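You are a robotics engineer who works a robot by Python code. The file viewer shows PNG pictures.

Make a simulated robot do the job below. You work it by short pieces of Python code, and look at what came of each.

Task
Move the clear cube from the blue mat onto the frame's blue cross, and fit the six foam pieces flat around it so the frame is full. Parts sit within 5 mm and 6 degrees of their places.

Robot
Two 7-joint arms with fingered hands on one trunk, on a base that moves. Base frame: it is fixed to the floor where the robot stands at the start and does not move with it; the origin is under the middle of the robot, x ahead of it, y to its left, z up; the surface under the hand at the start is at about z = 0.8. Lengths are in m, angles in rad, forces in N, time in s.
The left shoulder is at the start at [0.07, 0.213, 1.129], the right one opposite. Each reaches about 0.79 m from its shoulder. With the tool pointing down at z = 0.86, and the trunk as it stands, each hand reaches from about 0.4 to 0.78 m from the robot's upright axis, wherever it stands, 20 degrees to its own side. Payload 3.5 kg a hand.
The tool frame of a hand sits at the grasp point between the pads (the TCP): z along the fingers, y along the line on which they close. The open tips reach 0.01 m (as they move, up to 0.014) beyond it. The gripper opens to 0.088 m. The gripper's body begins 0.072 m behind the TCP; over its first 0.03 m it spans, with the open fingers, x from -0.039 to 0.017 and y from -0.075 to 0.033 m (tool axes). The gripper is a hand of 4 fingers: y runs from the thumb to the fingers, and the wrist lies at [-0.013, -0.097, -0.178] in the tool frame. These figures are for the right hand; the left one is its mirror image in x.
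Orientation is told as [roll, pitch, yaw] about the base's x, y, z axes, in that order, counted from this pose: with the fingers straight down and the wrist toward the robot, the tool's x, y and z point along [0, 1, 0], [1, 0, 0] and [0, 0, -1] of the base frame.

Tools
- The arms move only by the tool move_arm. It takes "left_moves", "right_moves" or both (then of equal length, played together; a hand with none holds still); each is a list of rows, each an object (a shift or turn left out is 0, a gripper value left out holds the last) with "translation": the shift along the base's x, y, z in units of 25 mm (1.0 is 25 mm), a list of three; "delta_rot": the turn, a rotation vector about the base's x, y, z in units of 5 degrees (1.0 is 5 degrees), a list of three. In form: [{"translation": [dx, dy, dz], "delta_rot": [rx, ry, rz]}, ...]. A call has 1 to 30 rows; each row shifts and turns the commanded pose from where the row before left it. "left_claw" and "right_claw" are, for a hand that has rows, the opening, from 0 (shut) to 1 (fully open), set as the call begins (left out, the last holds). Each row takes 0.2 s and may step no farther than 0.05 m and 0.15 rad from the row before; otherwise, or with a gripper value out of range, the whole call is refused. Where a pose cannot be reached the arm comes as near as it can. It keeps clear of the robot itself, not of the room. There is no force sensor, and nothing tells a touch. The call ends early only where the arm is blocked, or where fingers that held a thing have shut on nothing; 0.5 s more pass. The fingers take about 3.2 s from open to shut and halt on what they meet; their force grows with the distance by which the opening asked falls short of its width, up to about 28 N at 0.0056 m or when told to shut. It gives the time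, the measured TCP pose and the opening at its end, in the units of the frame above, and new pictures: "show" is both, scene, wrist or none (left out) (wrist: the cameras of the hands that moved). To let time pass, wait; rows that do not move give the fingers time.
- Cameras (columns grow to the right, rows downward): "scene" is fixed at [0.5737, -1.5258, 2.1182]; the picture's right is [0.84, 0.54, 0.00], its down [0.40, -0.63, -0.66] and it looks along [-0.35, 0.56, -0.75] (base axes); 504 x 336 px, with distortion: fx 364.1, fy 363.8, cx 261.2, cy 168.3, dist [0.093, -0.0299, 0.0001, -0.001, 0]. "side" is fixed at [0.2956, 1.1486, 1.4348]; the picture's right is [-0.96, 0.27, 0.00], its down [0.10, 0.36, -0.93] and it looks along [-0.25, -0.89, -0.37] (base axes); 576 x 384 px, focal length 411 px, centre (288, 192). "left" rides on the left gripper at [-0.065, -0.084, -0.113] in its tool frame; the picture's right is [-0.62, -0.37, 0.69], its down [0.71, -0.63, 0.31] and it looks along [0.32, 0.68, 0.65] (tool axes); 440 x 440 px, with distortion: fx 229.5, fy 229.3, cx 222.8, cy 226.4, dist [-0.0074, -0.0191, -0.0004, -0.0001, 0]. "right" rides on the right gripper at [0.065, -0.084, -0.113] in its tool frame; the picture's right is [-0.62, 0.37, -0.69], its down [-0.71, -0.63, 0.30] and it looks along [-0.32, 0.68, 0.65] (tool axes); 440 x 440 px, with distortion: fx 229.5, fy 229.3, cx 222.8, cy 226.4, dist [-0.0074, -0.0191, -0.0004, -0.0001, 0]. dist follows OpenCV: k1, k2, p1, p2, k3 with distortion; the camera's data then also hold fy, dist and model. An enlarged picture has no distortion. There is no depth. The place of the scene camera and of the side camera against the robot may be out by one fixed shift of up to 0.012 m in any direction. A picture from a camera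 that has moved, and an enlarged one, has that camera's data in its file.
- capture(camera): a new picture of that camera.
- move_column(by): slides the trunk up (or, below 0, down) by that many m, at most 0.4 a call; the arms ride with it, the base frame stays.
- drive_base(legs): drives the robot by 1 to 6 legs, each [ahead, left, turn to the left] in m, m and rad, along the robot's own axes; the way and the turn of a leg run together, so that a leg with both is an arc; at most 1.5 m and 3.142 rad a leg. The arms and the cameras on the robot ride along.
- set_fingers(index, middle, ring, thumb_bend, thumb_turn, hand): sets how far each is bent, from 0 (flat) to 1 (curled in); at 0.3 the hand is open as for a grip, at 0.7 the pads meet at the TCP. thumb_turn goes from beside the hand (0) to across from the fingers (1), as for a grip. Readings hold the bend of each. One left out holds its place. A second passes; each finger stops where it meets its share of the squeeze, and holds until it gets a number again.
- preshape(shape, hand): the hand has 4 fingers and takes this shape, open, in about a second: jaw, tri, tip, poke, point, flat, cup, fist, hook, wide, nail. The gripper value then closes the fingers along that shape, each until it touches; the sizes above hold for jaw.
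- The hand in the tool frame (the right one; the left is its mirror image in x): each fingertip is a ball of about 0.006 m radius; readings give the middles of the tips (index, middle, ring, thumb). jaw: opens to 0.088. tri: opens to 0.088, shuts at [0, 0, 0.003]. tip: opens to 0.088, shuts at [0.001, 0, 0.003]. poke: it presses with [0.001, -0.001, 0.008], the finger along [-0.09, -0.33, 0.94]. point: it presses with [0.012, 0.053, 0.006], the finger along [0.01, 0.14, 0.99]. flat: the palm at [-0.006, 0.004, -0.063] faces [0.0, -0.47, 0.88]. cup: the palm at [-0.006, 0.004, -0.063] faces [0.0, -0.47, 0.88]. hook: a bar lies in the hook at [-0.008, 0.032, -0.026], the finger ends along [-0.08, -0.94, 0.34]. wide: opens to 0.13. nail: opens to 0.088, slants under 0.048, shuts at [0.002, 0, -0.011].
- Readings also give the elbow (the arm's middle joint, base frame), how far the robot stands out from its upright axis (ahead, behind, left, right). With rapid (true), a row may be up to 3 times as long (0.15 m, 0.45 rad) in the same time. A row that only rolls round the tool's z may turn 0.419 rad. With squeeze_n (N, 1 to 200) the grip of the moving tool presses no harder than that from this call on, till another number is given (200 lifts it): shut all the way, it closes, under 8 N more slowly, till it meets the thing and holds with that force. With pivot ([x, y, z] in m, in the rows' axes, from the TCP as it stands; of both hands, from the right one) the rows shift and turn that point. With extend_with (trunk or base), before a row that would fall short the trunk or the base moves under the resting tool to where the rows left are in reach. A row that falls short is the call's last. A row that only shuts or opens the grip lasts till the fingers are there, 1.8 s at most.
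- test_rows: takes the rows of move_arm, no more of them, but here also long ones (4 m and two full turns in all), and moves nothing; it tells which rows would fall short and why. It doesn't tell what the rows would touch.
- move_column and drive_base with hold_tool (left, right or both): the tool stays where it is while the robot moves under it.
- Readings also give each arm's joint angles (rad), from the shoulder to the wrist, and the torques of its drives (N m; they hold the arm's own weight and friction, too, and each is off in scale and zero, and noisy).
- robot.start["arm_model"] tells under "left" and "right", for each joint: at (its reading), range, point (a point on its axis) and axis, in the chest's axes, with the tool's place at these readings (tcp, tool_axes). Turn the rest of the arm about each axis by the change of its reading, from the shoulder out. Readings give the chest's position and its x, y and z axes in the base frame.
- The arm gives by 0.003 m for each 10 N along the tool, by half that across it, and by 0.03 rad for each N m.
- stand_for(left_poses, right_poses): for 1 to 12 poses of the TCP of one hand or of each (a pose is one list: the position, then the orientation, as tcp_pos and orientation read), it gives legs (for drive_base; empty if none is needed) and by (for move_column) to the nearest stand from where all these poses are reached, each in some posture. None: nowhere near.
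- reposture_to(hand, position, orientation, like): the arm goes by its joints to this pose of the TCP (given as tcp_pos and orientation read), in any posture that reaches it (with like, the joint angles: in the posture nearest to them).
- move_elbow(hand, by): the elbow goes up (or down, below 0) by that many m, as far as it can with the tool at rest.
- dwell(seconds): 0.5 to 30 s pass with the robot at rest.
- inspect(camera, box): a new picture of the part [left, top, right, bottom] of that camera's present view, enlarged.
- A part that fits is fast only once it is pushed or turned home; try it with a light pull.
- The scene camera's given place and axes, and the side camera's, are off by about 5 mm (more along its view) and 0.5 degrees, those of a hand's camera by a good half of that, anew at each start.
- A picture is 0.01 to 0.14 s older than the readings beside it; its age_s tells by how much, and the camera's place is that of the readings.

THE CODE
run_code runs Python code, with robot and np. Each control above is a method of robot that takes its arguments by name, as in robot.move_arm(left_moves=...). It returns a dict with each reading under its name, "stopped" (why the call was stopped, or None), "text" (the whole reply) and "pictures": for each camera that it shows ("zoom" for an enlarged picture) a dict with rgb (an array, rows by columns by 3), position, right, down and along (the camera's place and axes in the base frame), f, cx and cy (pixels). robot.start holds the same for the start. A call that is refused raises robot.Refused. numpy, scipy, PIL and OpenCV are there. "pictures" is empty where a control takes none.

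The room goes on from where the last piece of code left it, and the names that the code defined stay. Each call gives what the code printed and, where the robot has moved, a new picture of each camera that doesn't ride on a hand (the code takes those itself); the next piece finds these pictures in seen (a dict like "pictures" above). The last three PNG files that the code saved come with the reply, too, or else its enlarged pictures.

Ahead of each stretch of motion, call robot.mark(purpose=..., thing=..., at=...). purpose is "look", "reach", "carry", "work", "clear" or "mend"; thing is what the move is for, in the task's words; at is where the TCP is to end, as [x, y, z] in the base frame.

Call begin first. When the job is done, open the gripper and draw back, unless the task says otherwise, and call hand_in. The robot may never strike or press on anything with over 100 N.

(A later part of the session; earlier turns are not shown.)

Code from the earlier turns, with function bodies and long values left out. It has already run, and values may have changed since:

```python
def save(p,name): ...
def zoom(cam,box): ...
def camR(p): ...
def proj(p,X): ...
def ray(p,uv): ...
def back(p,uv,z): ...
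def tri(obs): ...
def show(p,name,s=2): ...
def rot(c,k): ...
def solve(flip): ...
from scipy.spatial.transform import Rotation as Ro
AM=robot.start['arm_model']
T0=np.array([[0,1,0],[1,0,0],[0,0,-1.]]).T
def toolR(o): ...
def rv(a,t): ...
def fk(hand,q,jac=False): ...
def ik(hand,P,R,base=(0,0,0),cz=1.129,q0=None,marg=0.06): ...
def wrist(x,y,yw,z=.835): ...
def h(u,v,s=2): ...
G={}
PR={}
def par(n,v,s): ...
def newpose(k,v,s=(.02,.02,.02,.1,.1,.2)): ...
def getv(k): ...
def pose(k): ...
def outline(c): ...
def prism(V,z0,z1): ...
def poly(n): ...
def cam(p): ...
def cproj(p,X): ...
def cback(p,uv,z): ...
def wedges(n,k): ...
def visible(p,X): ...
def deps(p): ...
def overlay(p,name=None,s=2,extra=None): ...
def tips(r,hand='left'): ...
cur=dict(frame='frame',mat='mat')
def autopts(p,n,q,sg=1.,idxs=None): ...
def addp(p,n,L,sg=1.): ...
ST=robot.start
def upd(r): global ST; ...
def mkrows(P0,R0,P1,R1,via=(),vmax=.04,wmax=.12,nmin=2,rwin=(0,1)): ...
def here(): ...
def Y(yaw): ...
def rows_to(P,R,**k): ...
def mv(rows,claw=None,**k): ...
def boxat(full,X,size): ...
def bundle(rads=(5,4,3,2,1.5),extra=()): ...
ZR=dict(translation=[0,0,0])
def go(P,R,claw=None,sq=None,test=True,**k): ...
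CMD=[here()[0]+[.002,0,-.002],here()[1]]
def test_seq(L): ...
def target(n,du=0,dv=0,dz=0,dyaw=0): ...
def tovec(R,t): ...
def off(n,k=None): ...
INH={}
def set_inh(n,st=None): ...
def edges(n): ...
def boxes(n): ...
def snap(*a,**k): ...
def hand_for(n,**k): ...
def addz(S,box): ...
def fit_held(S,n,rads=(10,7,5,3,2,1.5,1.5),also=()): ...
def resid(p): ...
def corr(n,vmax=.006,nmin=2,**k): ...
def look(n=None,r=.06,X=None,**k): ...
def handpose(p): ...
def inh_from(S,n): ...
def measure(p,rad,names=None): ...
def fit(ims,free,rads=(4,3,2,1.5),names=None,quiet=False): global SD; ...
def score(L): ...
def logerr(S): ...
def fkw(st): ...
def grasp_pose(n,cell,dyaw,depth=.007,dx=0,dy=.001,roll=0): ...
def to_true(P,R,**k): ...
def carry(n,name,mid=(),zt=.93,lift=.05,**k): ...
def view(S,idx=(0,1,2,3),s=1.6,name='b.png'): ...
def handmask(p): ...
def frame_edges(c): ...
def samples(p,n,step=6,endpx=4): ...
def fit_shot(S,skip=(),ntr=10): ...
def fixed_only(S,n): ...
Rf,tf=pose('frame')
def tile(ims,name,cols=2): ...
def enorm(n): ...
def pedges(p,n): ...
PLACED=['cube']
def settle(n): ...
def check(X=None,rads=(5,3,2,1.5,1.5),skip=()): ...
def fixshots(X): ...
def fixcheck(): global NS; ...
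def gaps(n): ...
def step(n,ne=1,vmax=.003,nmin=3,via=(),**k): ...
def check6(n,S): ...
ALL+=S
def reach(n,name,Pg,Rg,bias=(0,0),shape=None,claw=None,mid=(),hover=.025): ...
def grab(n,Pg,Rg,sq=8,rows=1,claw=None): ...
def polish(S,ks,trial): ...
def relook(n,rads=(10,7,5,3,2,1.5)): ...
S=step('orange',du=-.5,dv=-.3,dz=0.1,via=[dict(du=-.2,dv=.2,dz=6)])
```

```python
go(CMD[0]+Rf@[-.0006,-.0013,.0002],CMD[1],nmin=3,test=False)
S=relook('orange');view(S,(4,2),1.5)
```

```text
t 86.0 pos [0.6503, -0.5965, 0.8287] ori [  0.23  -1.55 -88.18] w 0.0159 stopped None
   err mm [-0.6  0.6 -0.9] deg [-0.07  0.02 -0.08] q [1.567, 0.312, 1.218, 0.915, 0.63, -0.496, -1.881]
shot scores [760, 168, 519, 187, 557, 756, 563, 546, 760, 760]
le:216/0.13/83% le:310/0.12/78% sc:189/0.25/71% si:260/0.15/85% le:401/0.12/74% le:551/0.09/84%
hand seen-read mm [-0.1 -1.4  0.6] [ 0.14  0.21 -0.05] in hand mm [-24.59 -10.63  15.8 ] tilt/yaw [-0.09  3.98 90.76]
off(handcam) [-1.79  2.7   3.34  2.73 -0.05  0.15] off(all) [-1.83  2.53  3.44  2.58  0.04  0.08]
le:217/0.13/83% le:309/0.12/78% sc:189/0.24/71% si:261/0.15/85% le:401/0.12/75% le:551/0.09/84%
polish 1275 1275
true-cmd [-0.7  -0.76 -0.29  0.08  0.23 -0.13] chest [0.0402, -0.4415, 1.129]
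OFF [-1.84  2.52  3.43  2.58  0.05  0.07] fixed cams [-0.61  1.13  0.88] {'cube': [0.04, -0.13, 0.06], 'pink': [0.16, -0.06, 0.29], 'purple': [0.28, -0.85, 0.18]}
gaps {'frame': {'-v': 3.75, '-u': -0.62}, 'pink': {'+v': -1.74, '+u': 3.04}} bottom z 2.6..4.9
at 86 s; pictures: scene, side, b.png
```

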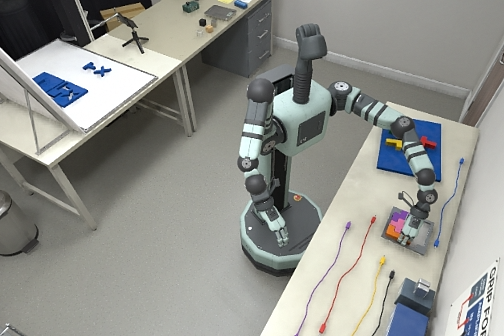

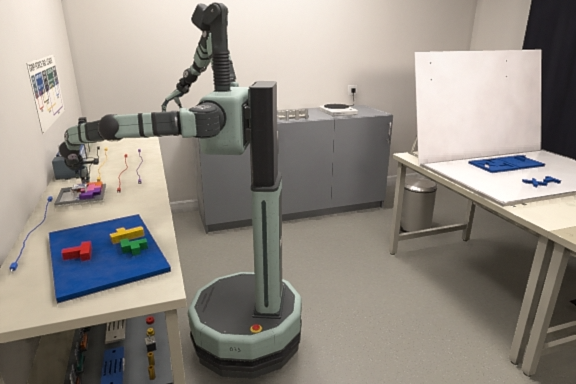

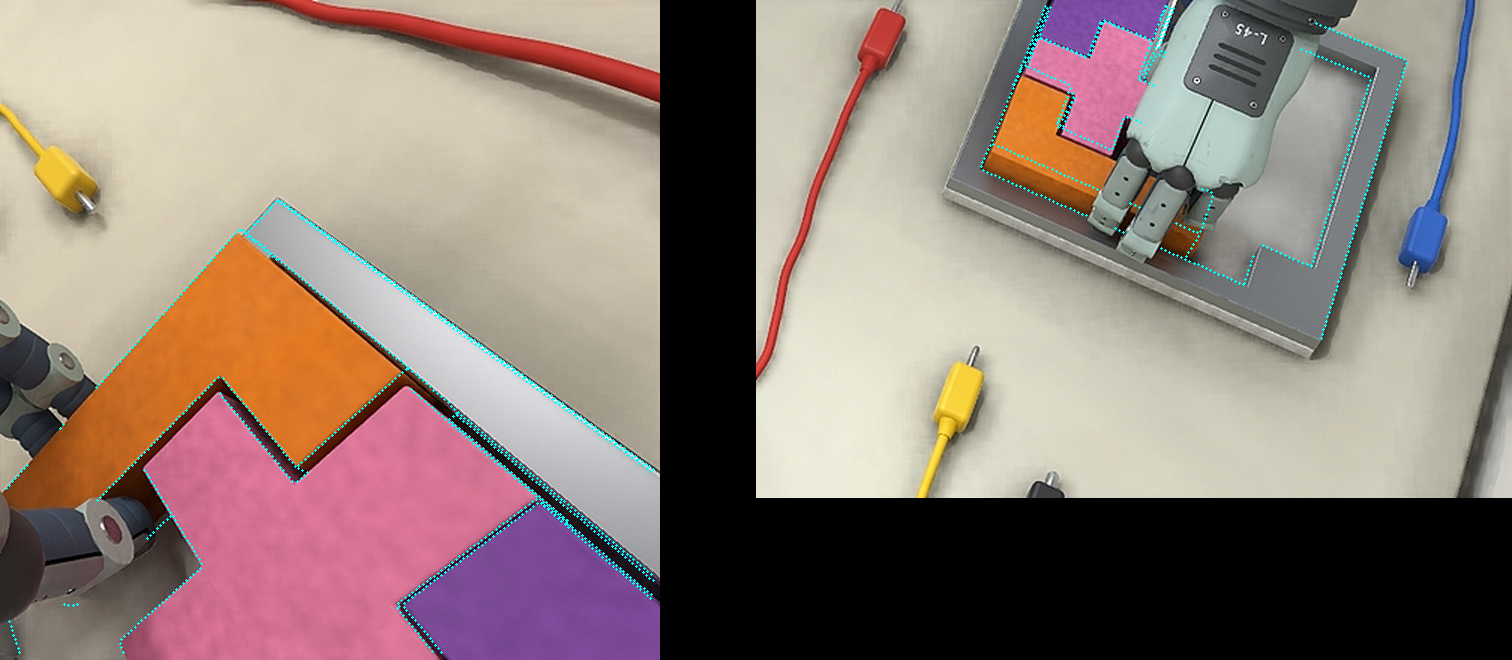

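```python
_measure=measure
def measure(p,rad,names=None): _measure(p,rad if (p['cam']=='left' or rad<=2.5) else max(2.5,rad/3),names)
def fit_held(S,n,rads=(10,7,5,3,2,1.5,1.5),also=()):
    k=n+'_'+S[0]['shot'];cur[n]=k;sh=S[0]['shot']
    for p in S:p['objs'][n]=k
    for it in range(2):
        if it:fit_shot(S,[n])
        else:newpose(sh,[0]*6,[.002]*3+[.006]*3)
        P,R=handpose(S[0]);newpose(k,tovec(R@INH[n][0],P+R@INH[n][1]),[.001]*3+[.02]*3)
    free=[k,sh]+list(also);g0={x:G[x] for x in G if x.split('.')[0] in free};res=[]
    for ims,rr in [(S,(2,1.5)),(S,(4,3,2)),(S,rads),([p for p in S if p['cam']=='left'],rads)]:
        G.update(g0);fit(ims,[k],rads=rr,names=[n],quiet=True);fit(S,free,rads=(2.5,2,1.5,1.5),quiet=True);res.append((score(S),len(res),{x:G[x] for x in g0}))
    G.update(max(res)[2]);inh_from(S,n)
    print('held scores',[round(r[0]) for r in res],'in hand mm',(INH[n][1]*1e3).round(2),'tilt/yaw',np.degrees(tovec(T0@INH[n][0],[0,0,0])[3:]).round(2))
INH['orange']=(T0.T@Ro.from_rotvec(np.radians([0,1.42,0])).as_matrix()@rv([0,0,1],np.radians(90.7)),np.array([-23.7,-7.0,19.56])/1e3)
ks=[cur[m] for m in PLACED];fit_held(S,'orange',also=ks);polish(S,ks+[cur['orange']],[cur['orange']]);inh_from(S,'orange');print(off('orange'),fixed_only(S,'orange'));gaps('orange')
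view(S,(4,2),1.5)
```

```text
shot scores [816, 193, 549, 192, 571, 813, 573, 566, 816, 816]
held scores [1418, 1418, 1418, 1323] in hand mm [-23.55  -7.39  19.13] tilt/yaw [ 0.08  1.78 90.78]
le:284/0.15/78% le:337/0.13/77% sc:244/0.28/72% si:299/0.16/87% le:501/0.21/66% le:615/0.09/81%
polish 1416 1419
[-0.89 -0.94 -0.11  0.18  0.21 -0.06] [-0.64 -0.81 -0.1 ]
gaps {'frame': {'-v': 0.26, '-u': 0.35}, 'pink': {'+v': 1.72, '+u': 2.05}} bottom z -0.4..0.1
at 86 s; pictures: b.png
```

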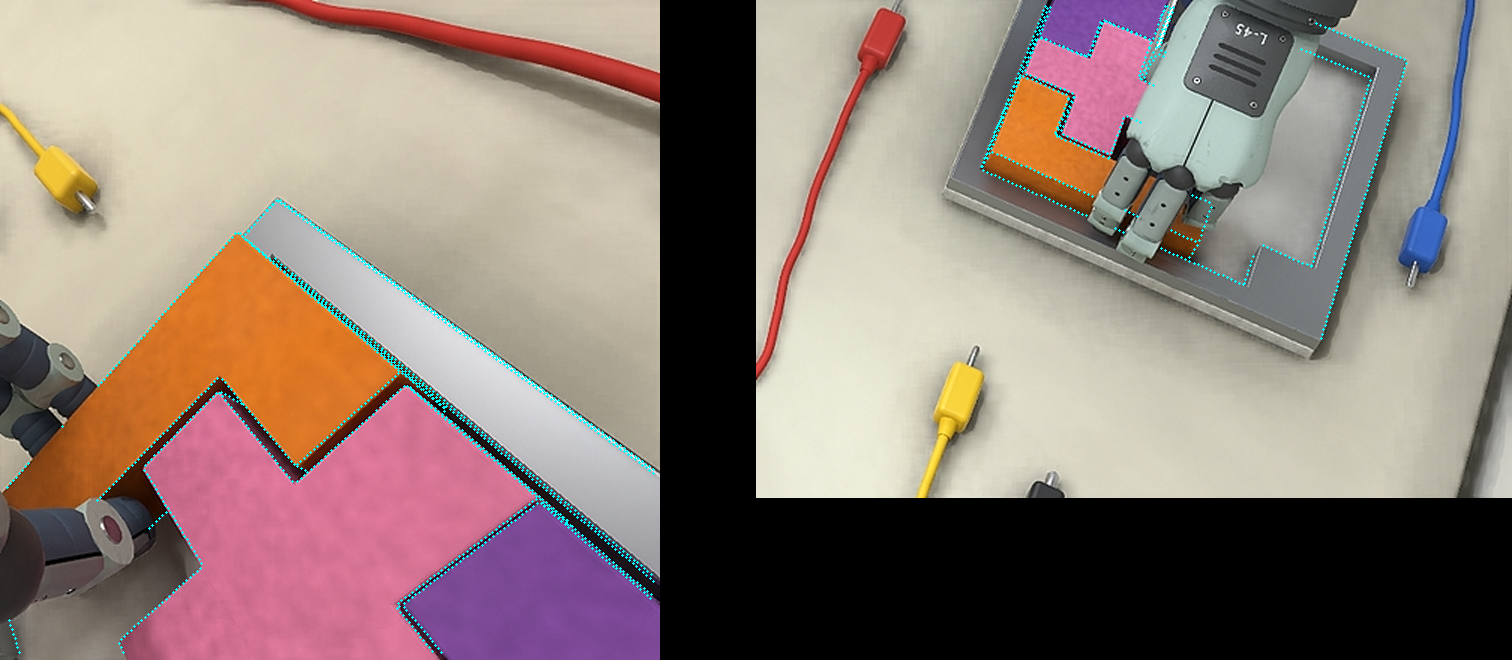

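```python
robot.mark(purpose="clear",thing="orange foam piece",at=(here()[0]+[0,0,.07]).tolist())
mv([ZR],claw=.36);print(ST['left_fingertips'])
PLACED.append('orange');S=check(skip=['orange']);check6('orange',S);view(S,(0,2),s=1.5)
```

```text
t 87.6 pos [0.6504, -0.5964, 0.8287] ori [  0.23  -1.55 -88.18] w 0.0309 stopped None
[[-0.0073, 0.0223, 0.0035], [0.0066, 0.022, 0.0033], [0.021, -0.0052, -0.0469], [-0.0004, -0.0228, 0.0035]]
shot scores [792, 229, 552, 222, 599, 708, 595, 582, 792, 792]
le:298/0.16/71% le:340/0.13/77% sc:243/0.23/76% si:298/0.16/83% le:511/0.22/65% le:613/0.11/81%
cube [ 0.01  0.09 -0.35  0.    0.    0.11]
pink [ 0.17  0.11 -0.13  0.    0.    0.34]
purple [ 0.25 -0.67 -0.35  0.    0.    0.19]
orange [-0.64 -0.77 -0.29  0.    0.   -0.57]
le:139/0.09/84% le:59/0.13/89% sc:52/0.29/71% si:35/0.32/68% le:135/0.09/73% le:107/0.15/74%
6dof [-0.63 -0.44 -0.07  0.56 -0.12 -0.4 ]
at 88 s; pictures: scene, side, b.png
```

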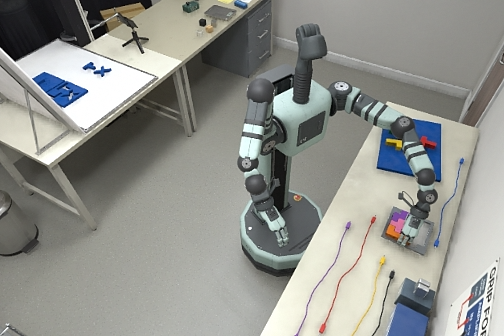

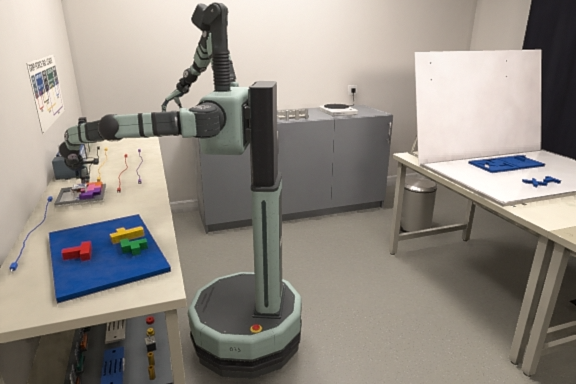

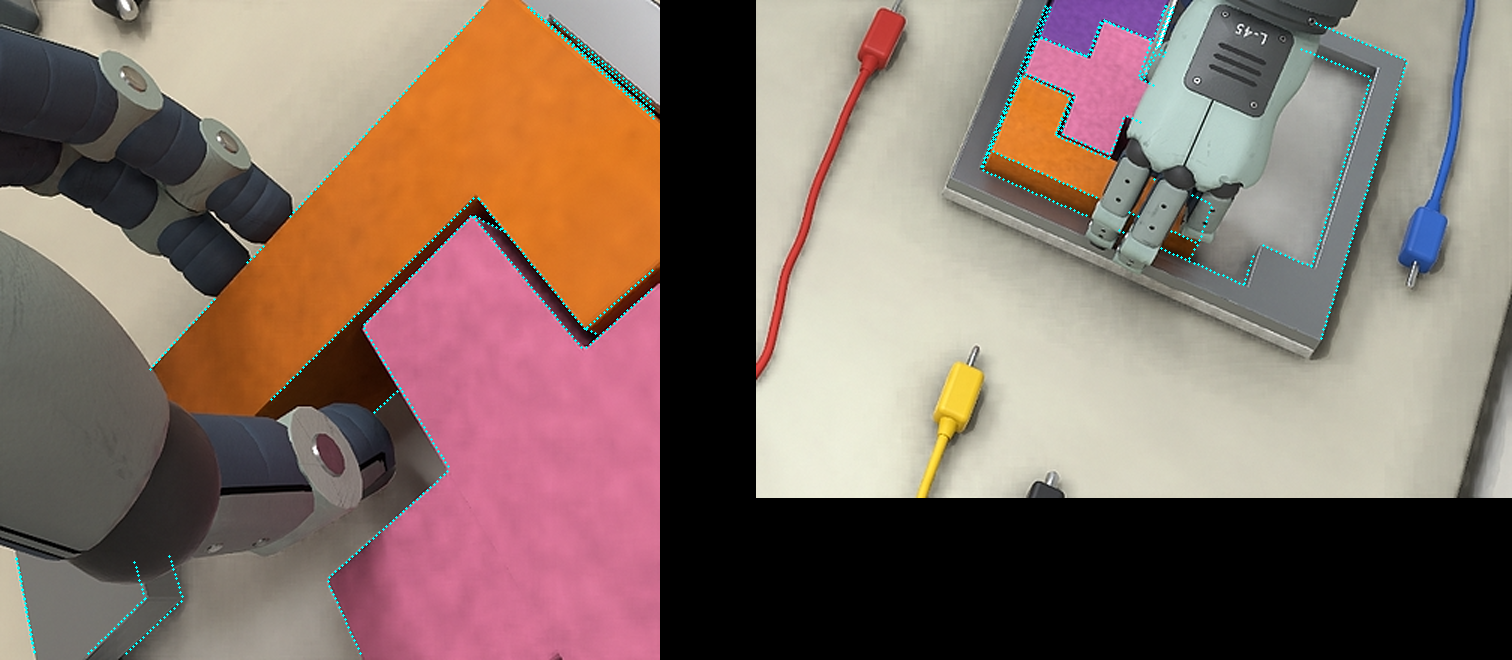

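```python
def reach2(n,name,Pg,Rg,claw=None,shape=None,mid=(),hover=.022):
    robot.mark(purpose="reach",thing=name,at=Pg.tolist());c0=CMD[0].copy()
    go(Pg+[0,0,hover],Rg,claw=claw,via=[c0+[0,0,.03],c0+[0,0,.07],*mid,Pg+[0,0,.09]],vmax=.045,wmax=.13,rwin=(.1,.92))
    if shape:upd(robot.preshape(shape=shape,hand='left'))
    print(ST['left_fingertips'])
    S=look(X=Pg+[0,0,.01]);fit_shot(S,ntr=4);logerr(S);F=fixcheck()
    tile([overlay(p,s=1.4,extra=tips(ST)) for p in (S[1],F[0],S[2],S[3])],'b.png');return S,F
Pg,Rg=grasp_pose('green',(2,.5),-90,dx=.001,dy=.0015)
go(CMD[0]+[0,0,.035],CMD[1],vmax=.02,test=False)
S,F=reach2('green','green foam piece',Pg,Rg,claw=.68,mid=[[.58,-.3,.95]])
```

```text
t 88.6 pos [0.65, -0.5985, 0.8652] ori [  0.23  -1.55 -88.18] w 0.0308 stopped None
   err mm [-0.9 -1.4  0.6] deg [-0.07  0.02 -0.08] q [1.644, 0.337, 1.225, 0.977, 0.672, -0.501, -1.843]
t 92.8 pos [0.4546, -0.0148, 0.8587] ori [ -0.29  -0.17 -79.7 ] w 0.0607 stopped None
   err mm [-1.5 -0.4  0.2] deg [-0.22  0.25 -0.21] q [0.991, 1.906, 1.773, 1.482, 1.084, -0.846, -2.885]
[[-0.0072, 0.0357, 0.0027], [0.0069, 0.0359, 0.004], [0.0207, -0.006, -0.0475], [-0.0002, -0.0364, 0.0019]]
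shot scores [711, 711, 711, 711]
true-cmd [-1.16 -0.04 -0.65 -0.18  0.34 -0.22] chest [0.0402, -0.439, 1.1279]
sc:428/0.16/81% si:273/0.13/88%
cube [ 0.03  0.14 -0.34  0.    0.    0.18]
pink [ 0.48  0.04 -0.32  0.    0.    0.25]
purple [ 0.45 -0.52 -0.27  0.    0.    0.37]
orange [-0.48 -0.67 -0.32  0.    0.   -0.54]
at 93 s; pictures: scene, side, b.png
```

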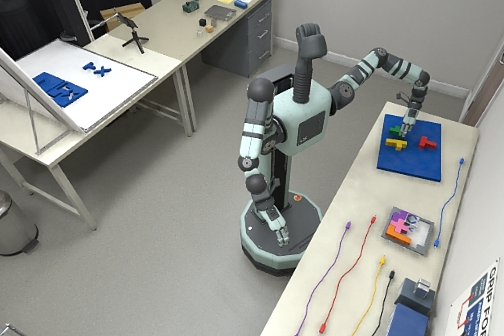

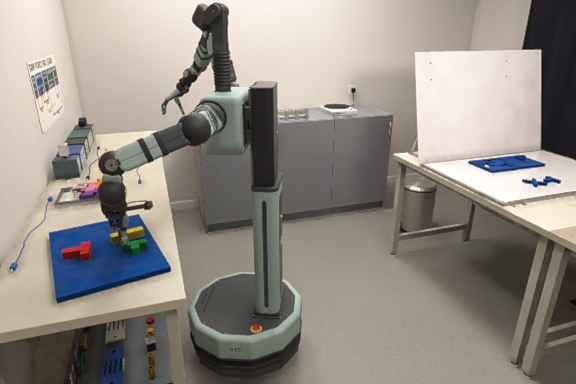

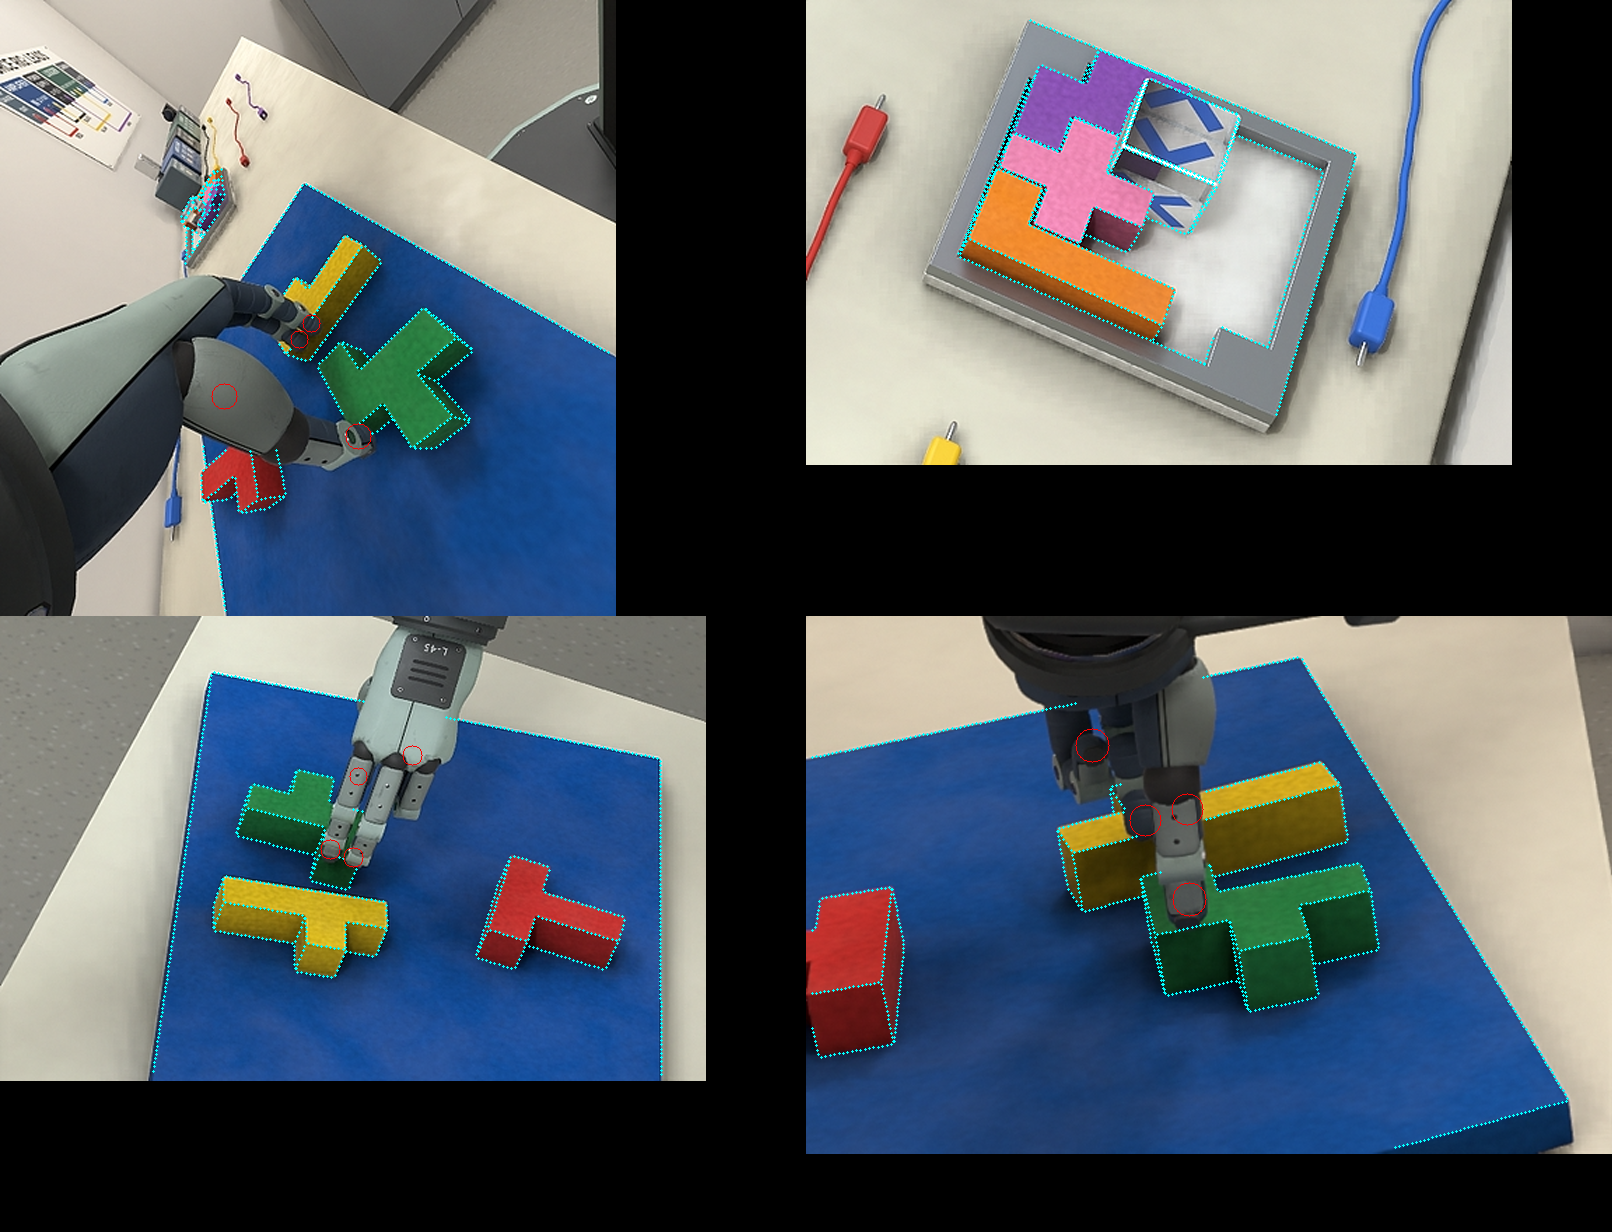

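```python
ALL+=F
Sg=grab('green',Pg,Rg,sq=9)
```

```text
t 94.5 pos [0.4568, -0.015, 0.8375] ori [ -0.06   0.06 -79.24] w 0.0607 stopped None
   err mm [-0.5 -0.6  0.4] deg [-0.14  0.41  0.03] q [1.026, 1.887, 1.679, 1.48, 0.997, -0.826, -2.859]
t 96.2 pos [0.4568, -0.015, 0.8375] ori [  0.06   0.06 -79.24] w 0.0411 stopped None
[[-0.0062, 0.0253, 0.0034], [0.0072, 0.0253, 0.0027], [0.021, -0.0062, -0.0502], [0.0002, -0.0296, 0.0015]]
shot scores [333, 333, 333, 333, 333, 333, 333, 333, 333, 333]
held scores [1039, 1039, 1039, 1039] in hand mm [-20.18 -15.01  19.73] tilt/yaw [ 0.8  -0.29 90.38]
true-cmd [-1.02 -0.12 -0.5  -0.08  0.33  0.04] chest [0.0403, -0.4391, 1.1279]
at 96 s; pictures: scene, side, b.png
```

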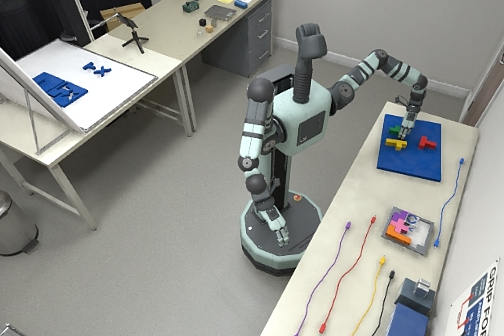

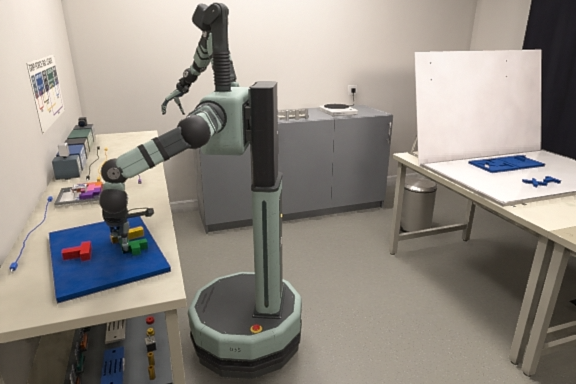

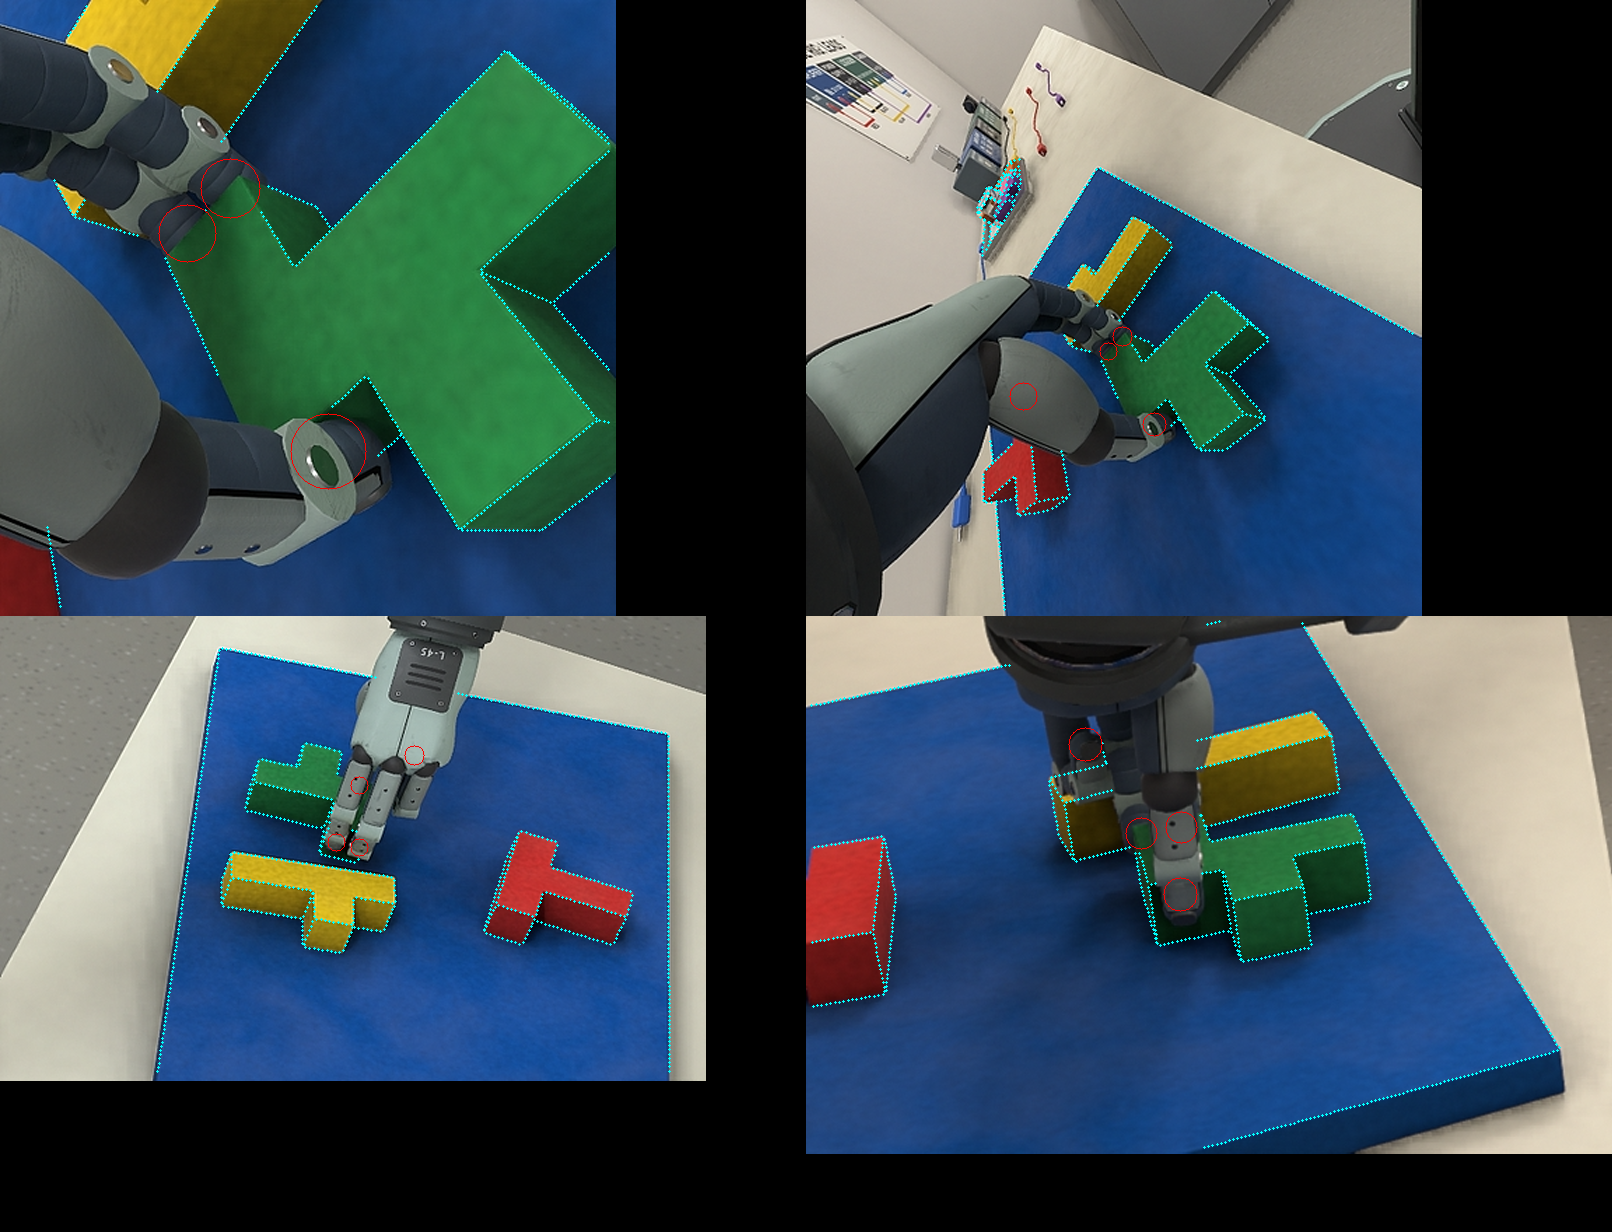

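```python
carry('green','green foam piece',du=3,dv=-5,dz=33)
S=relook('green',rads=(20,14,10,7,5,3,2,1.5));view(S,(4,1,2,3),s=1.4)
```

```text
t 101.8 pos [0.6991, -0.5894, 0.8616] ori [ -0.8    0.23 -87.95] w 0.0404 stopped None
   err mm [ 0.6 -0.6 -0.6] deg [-0.06  0.   -0.02] q [1.573, 0.058, 0.949, 0.346, 0.574, -0.941, -1.834]
shot scores [699, 219, 252, 408, 564, 500, 699, 699, 699, 699]
held scores [1484, 1484, 1484, 1484] in hand mm [-20.17 -16.07  19.92] tilt/yaw [ 0.25 -0.1  89.77]
le:295/0.16/72% le:326/0.14/84% sc:331/0.24/80% si:341/0.19/86% le:582/0.14/87% le:523/0.10/87%
polish 1484 1485
true-cmd [-0.78 -1.4  -0.47 -0.11  0.04 -0.03] chest [0.0424, -0.4414, 1.1291]
OFF [ 2.16 -5.33 32.33  0.08  0.59 -0.64] fixed cams [ 2.25 -5.37 32.35] {'cube': [-0.02, 0.13, 0.06], 'pink': [0.4, 0.02, 0.03], 'purple': [0.36, -0.61, 0.12], 'orange': [-0.6, -0.7, -0.67]}
gaps {'frame': {'-v': -4.4, '+u': -0.97}, 'cube': {'+v': 6.16}, 'pink': {'-u': 2.62, '+v': 5.86}, 'orange': {'-v': -3.12, '-u': 3.54}} bottom z 32.0..32.8
at 102 s; pictures: scene, side, b.png
```

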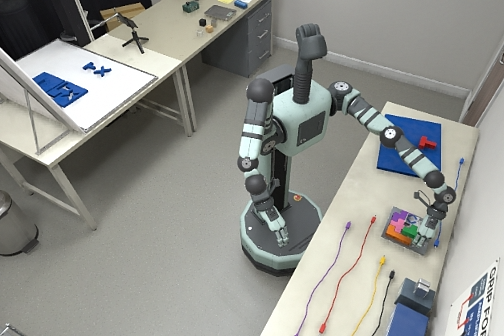

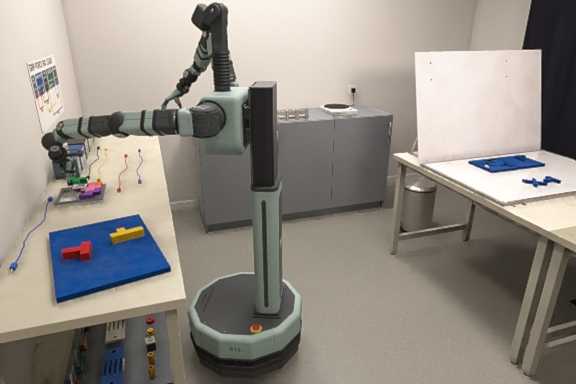

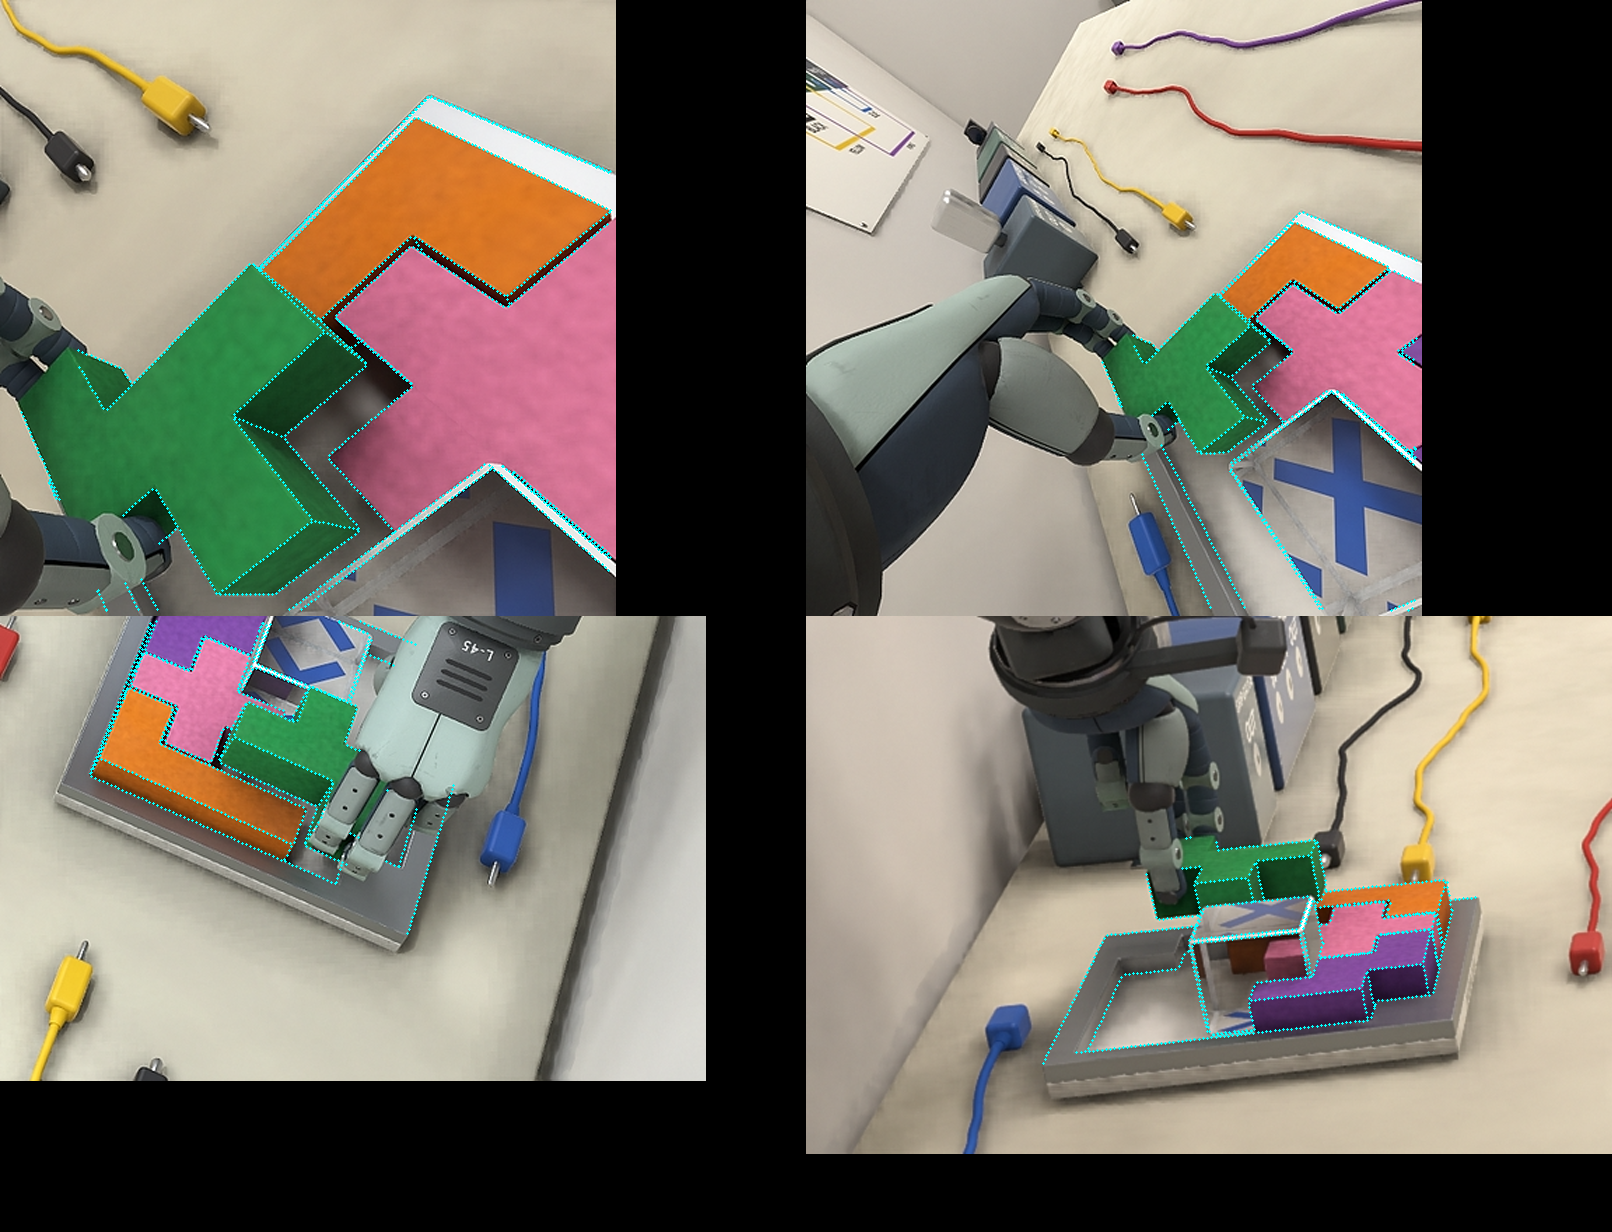

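```python
P,R=hand_for('green',du=.5,dv=-1,dz=-1);print(robot.test_rows(left_moves=mkrows(CMD[0],CMD[1],P+[.0008,.0014,0],R))['text'])
q=np.array(ST['left_joint angles'])
for j4 in (.6,.5,.4,.346,.3,.2,.1,.035):
    q[3]=j4;pt=fk('left',q,True)[3];print(j4,round(np.linalg.norm(pt[5]-pt[1])*1e3,1),end='; ')
sh=np.array(ST['chest axes']).T@AM['left']['point'][1]+ST['chest position']
for kw in (dict(du=2.16,dv=-5.33,dz=32.3),dict(du=1.5,dv=-.4,dz=27),dict(du=.3,dv=-.3,dz=11),dict(du=.3,dv=-.3,dz=0)):
    P,R=hand_for('green',**kw);print(kw,np.linalg.norm(P+R@[.013,-.097,-.178]-sh))
print(np.linalg.norm(here()[0]+here()[1]@[.013,-.097,-.178]-sh))
```

```text
every row is in reach
left fingertips at the last pose, as now bent (base frame): [[0.689, -0.609, 0.825], [0.704, -0.609, 0.825], [0.717, -0.58, 0.883], [0.695, -0.554, 0.825]]
0.6 570.1; 0.5 575.1; 0.4 578.7; 0.346 580.1; 0.3 580.9; 0.2 581.6; 0.1 580.9; 0.035 579.6; {'du': 2.16, 'dv': -5.33, 'dz': 32.3} 0.5800804285960321
{'du': 1.5, 'dv': -0.4, 'dz': 27} 0.5782224088107131
{'du': 0.3, 'dv': -0.3, 'dz': 11} 0.579942204714571
{'du': 0.3, 'dv': -0.3, 'dz': 0} 0.5821355562814522
0.5838399449280196
at 102 s; pictures: scene, side
```

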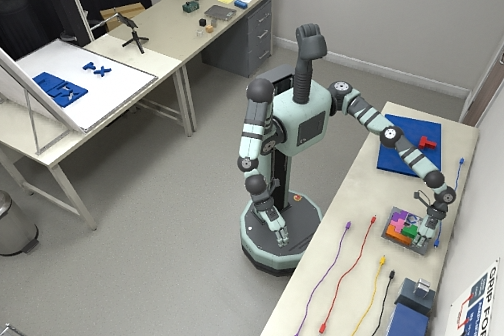

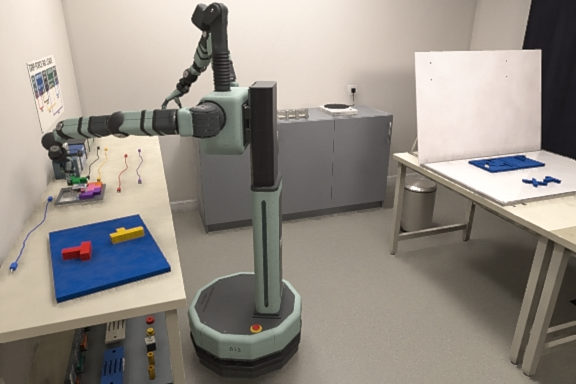

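```python
S=step('green',du=.6,dv=-.4,dz=27.5)
view(S,(4,2),1.5)
```

```text
step mm [-1.8   5.11 -4.6 ]
t 102.9 pos [0.6966, -0.5843, 0.8571] ori [ -0.74   0.4  -87.38] w 0.0404 stopped None
   err mm [-0.1 -0.6 -0.5] deg [ 0.17  0.54 -0.08] q [1.581, 0.103, 1.026, 0.422, 0.642, -0.862, -1.899]
shot scores [854, 850, 854, 852, 588, 853, 856, 849, 852, 854]
held scores [1673, 1673, 1673, 1673] in hand mm [-20.18 -16.09  19.91] tilt/yaw [ 0.21 -0.17 89.8 ]
le:398/0.20/77% le:391/0.14/82% sc:330/0.28/82% si:322/0.19/84% le:658/0.15/77% le:636/0.08/88%
polish 1672 1685
true-cmd [-1.26 -0.24 -0.55  0.25  0.7  -0.07] chest [0.0424, -0.4414, 1.1291]
OFF [-0.04  0.96 27.76  0.34  0.69 -0.01] fixed cams [ 0.07  0.83 27.79] {'cube': [-0.02, 0.23, 0.05], 'pink': [0.32, 0.26, 0.26], 'purple': [0.49, -0.96, -0.04], 'orange': [-0.55, -0.56, -0.72]}
gaps {'frame': {'-v': 2.22, '+u': 1.16}, 'cube': {'+v': 0.15}, 'pink': {'-u': 0.43, '+v': 0.3}, 'orange': {'-v': 2.58, '-u': 1.37}} bottom z 27.2..28.3
at 103 s; pictures: scene, side, b.png
```

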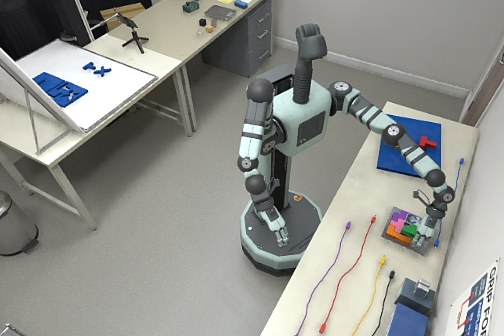

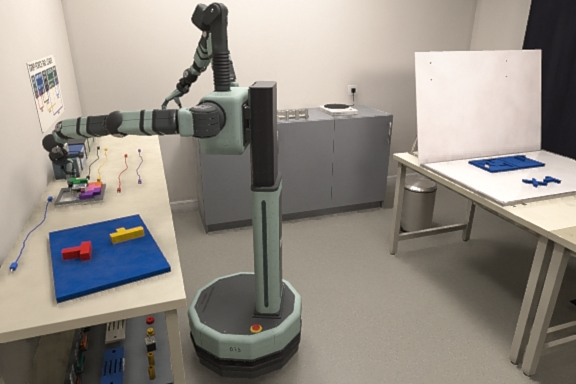

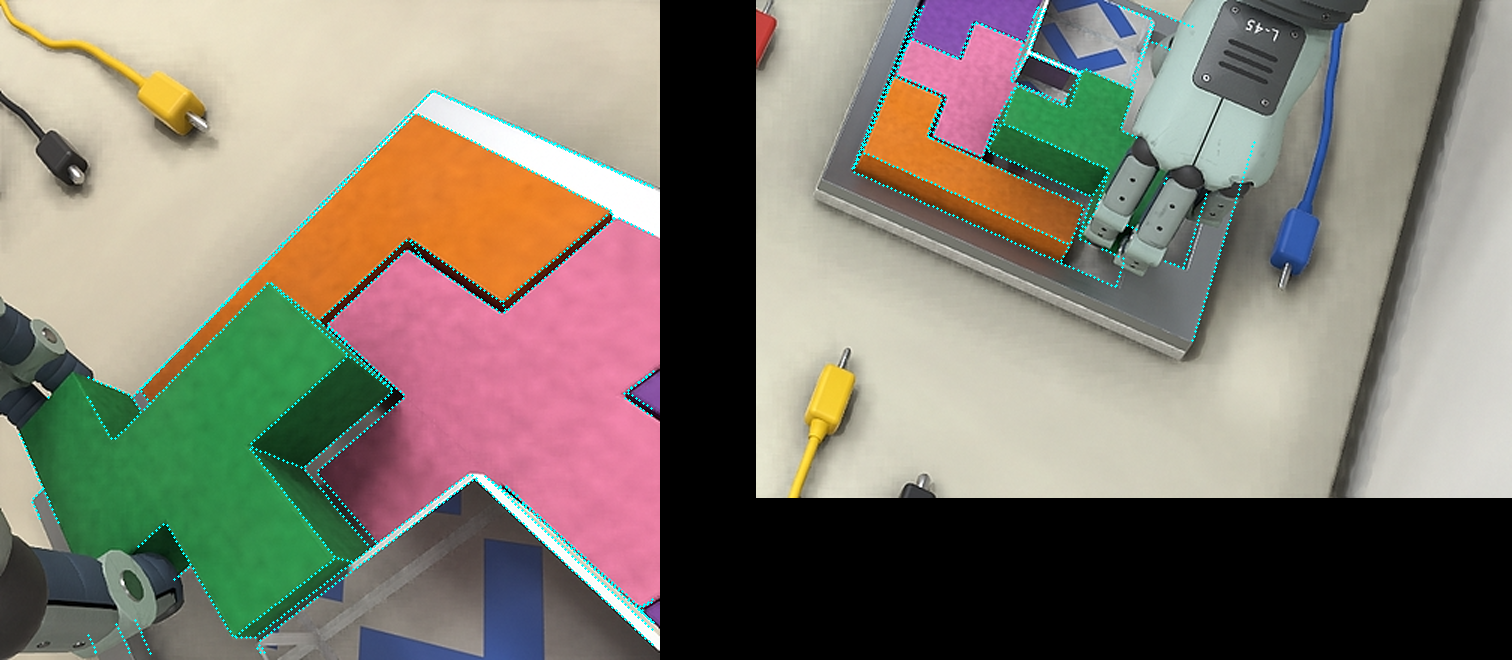

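```python
S=step('green',ne=2,du=.5,dv=-.45,dz=26.5)
show(S[2],'a.png',1)
```

```text
step mm [ 0.13 -0.69 -0.97]
t 104.0 pos [0.6969, -0.5845, 0.857] ori [ -0.17   0.17 -87.26] w 0.0403 stopped None
   err mm [ 0.  -0.1  0.4] deg [0.09 0.33 0.05] q [1.585, 0.117, 1.052, 0.45, 0.654, -0.827, -1.916]
shot scores [965, 965, 965, 965, 904, 965, 965, 965, 965, 965]
held scores [1651, 1651, 1651, 1651] in hand mm [-20.79 -15.41  19.8 ] tilt/yaw [ 0.42  0.15 91.41]
le:386/0.17/72% le:394/0.12/86% sc:336/0.28/83% si:323/0.21/82% le:647/0.15/75% le:613/0.08/87%
polish 1651 1652
true-cmd [-1.31 -0.19 -0.36  0.25  0.39 -0.07] chest [0.0425, -0.4413, 1.1292]
OFF [-0.37 -0.42 26.82  0.49 -0.2   1.59] fixed cams [-0.28 -0.57 26.86] {'cube': [-0.02, 0.24, 0.04], 'pink': [0.38, 0.27, 0.14], 'purple': [0.5, -0.97, -0.07], 'orange': [-0.56, -0.53, -0.71]}
gaps {'frame': {'-v': 1.07, '+u': 0.5}, 'cube': {'+v': 1.38}, 'pink': {'-u': -0.75, '+v': 2.18}, 'orange': {'-v': 0.04, '-u': 1.43}} bottom z 26.5..27.1
at 104 s; pictures: scene, side, a.png
```

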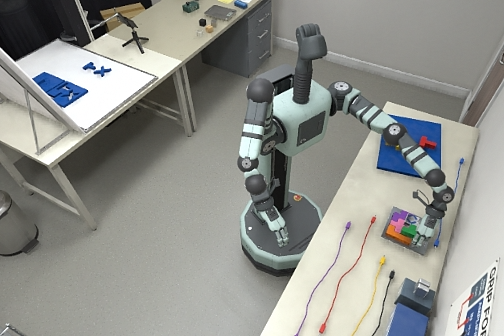

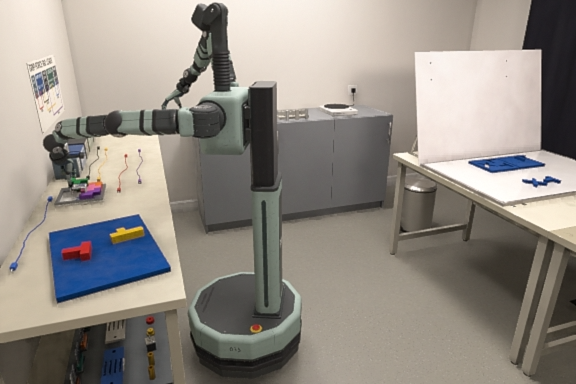

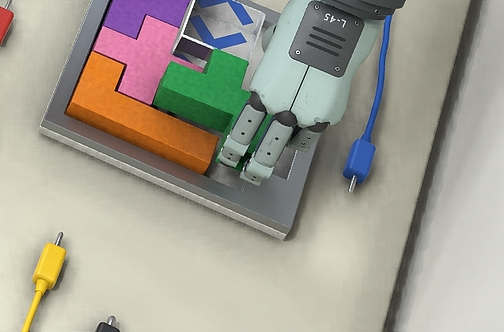

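```python
S=step('green',ne=2,du=2.0,dv=-.35,dz=26.3,dyaw=.6)
show(S[2],'a.png',1)
```

```text
step mm [ 2.15 -0.   -0.36]
t 104.6 pos [0.6968, -0.5844, 0.8567] ori [  0.17  -0.52 -88.24] w 0.0403 stopped None
   err mm [-2.2  0.   0.4] deg [-0.09 -0.06  0.07] q [1.578, 0.112, 1.037, 0.431, 0.628, -0.852, -1.918]
shot scores [891, 555, 552, 559, 620, 805, 890, 888, 891, 890]
held scores [1632, 1632, 1632, 1632] in hand mm [-20.63 -15.55  19.64] tilt/yaw [ 0.46  0.32 91.22]
le:388/0.16/79% le:401/0.15/82% sc:334/0.25/81% si:320/0.19/85% le:652/0.16/75% le:618/0.11/82%
polish 1633 1635
true-cmd [-1.83 -0.62 -0.84  0.19  0.04  0.05] chest [0.0425, -0.4414, 1.1291]
OFF [ 1.74 -0.67 25.86  0.07 -0.54  0.52] fixed cams [ 1.91 -0.75 25.88] {'cube': [-0.06, 0.28, 0.05], 'pink': [0.43, 0.29, 0.15], 'purple': [0.47, -0.94, -0.05], 'orange': [-0.55, -0.52, -0.4]}
gaps {'frame': {'-v': 0.66, '+u': -0.95}, 'cube': {'+v': 1.79}, 'pink': {'-u': 1.97, '+v': 2.17}, 'orange': {'-v': 0.51, '-u': 3.31}} bottom z 25.5..26.2
at 105 s; pictures: scene, side, a.png
```

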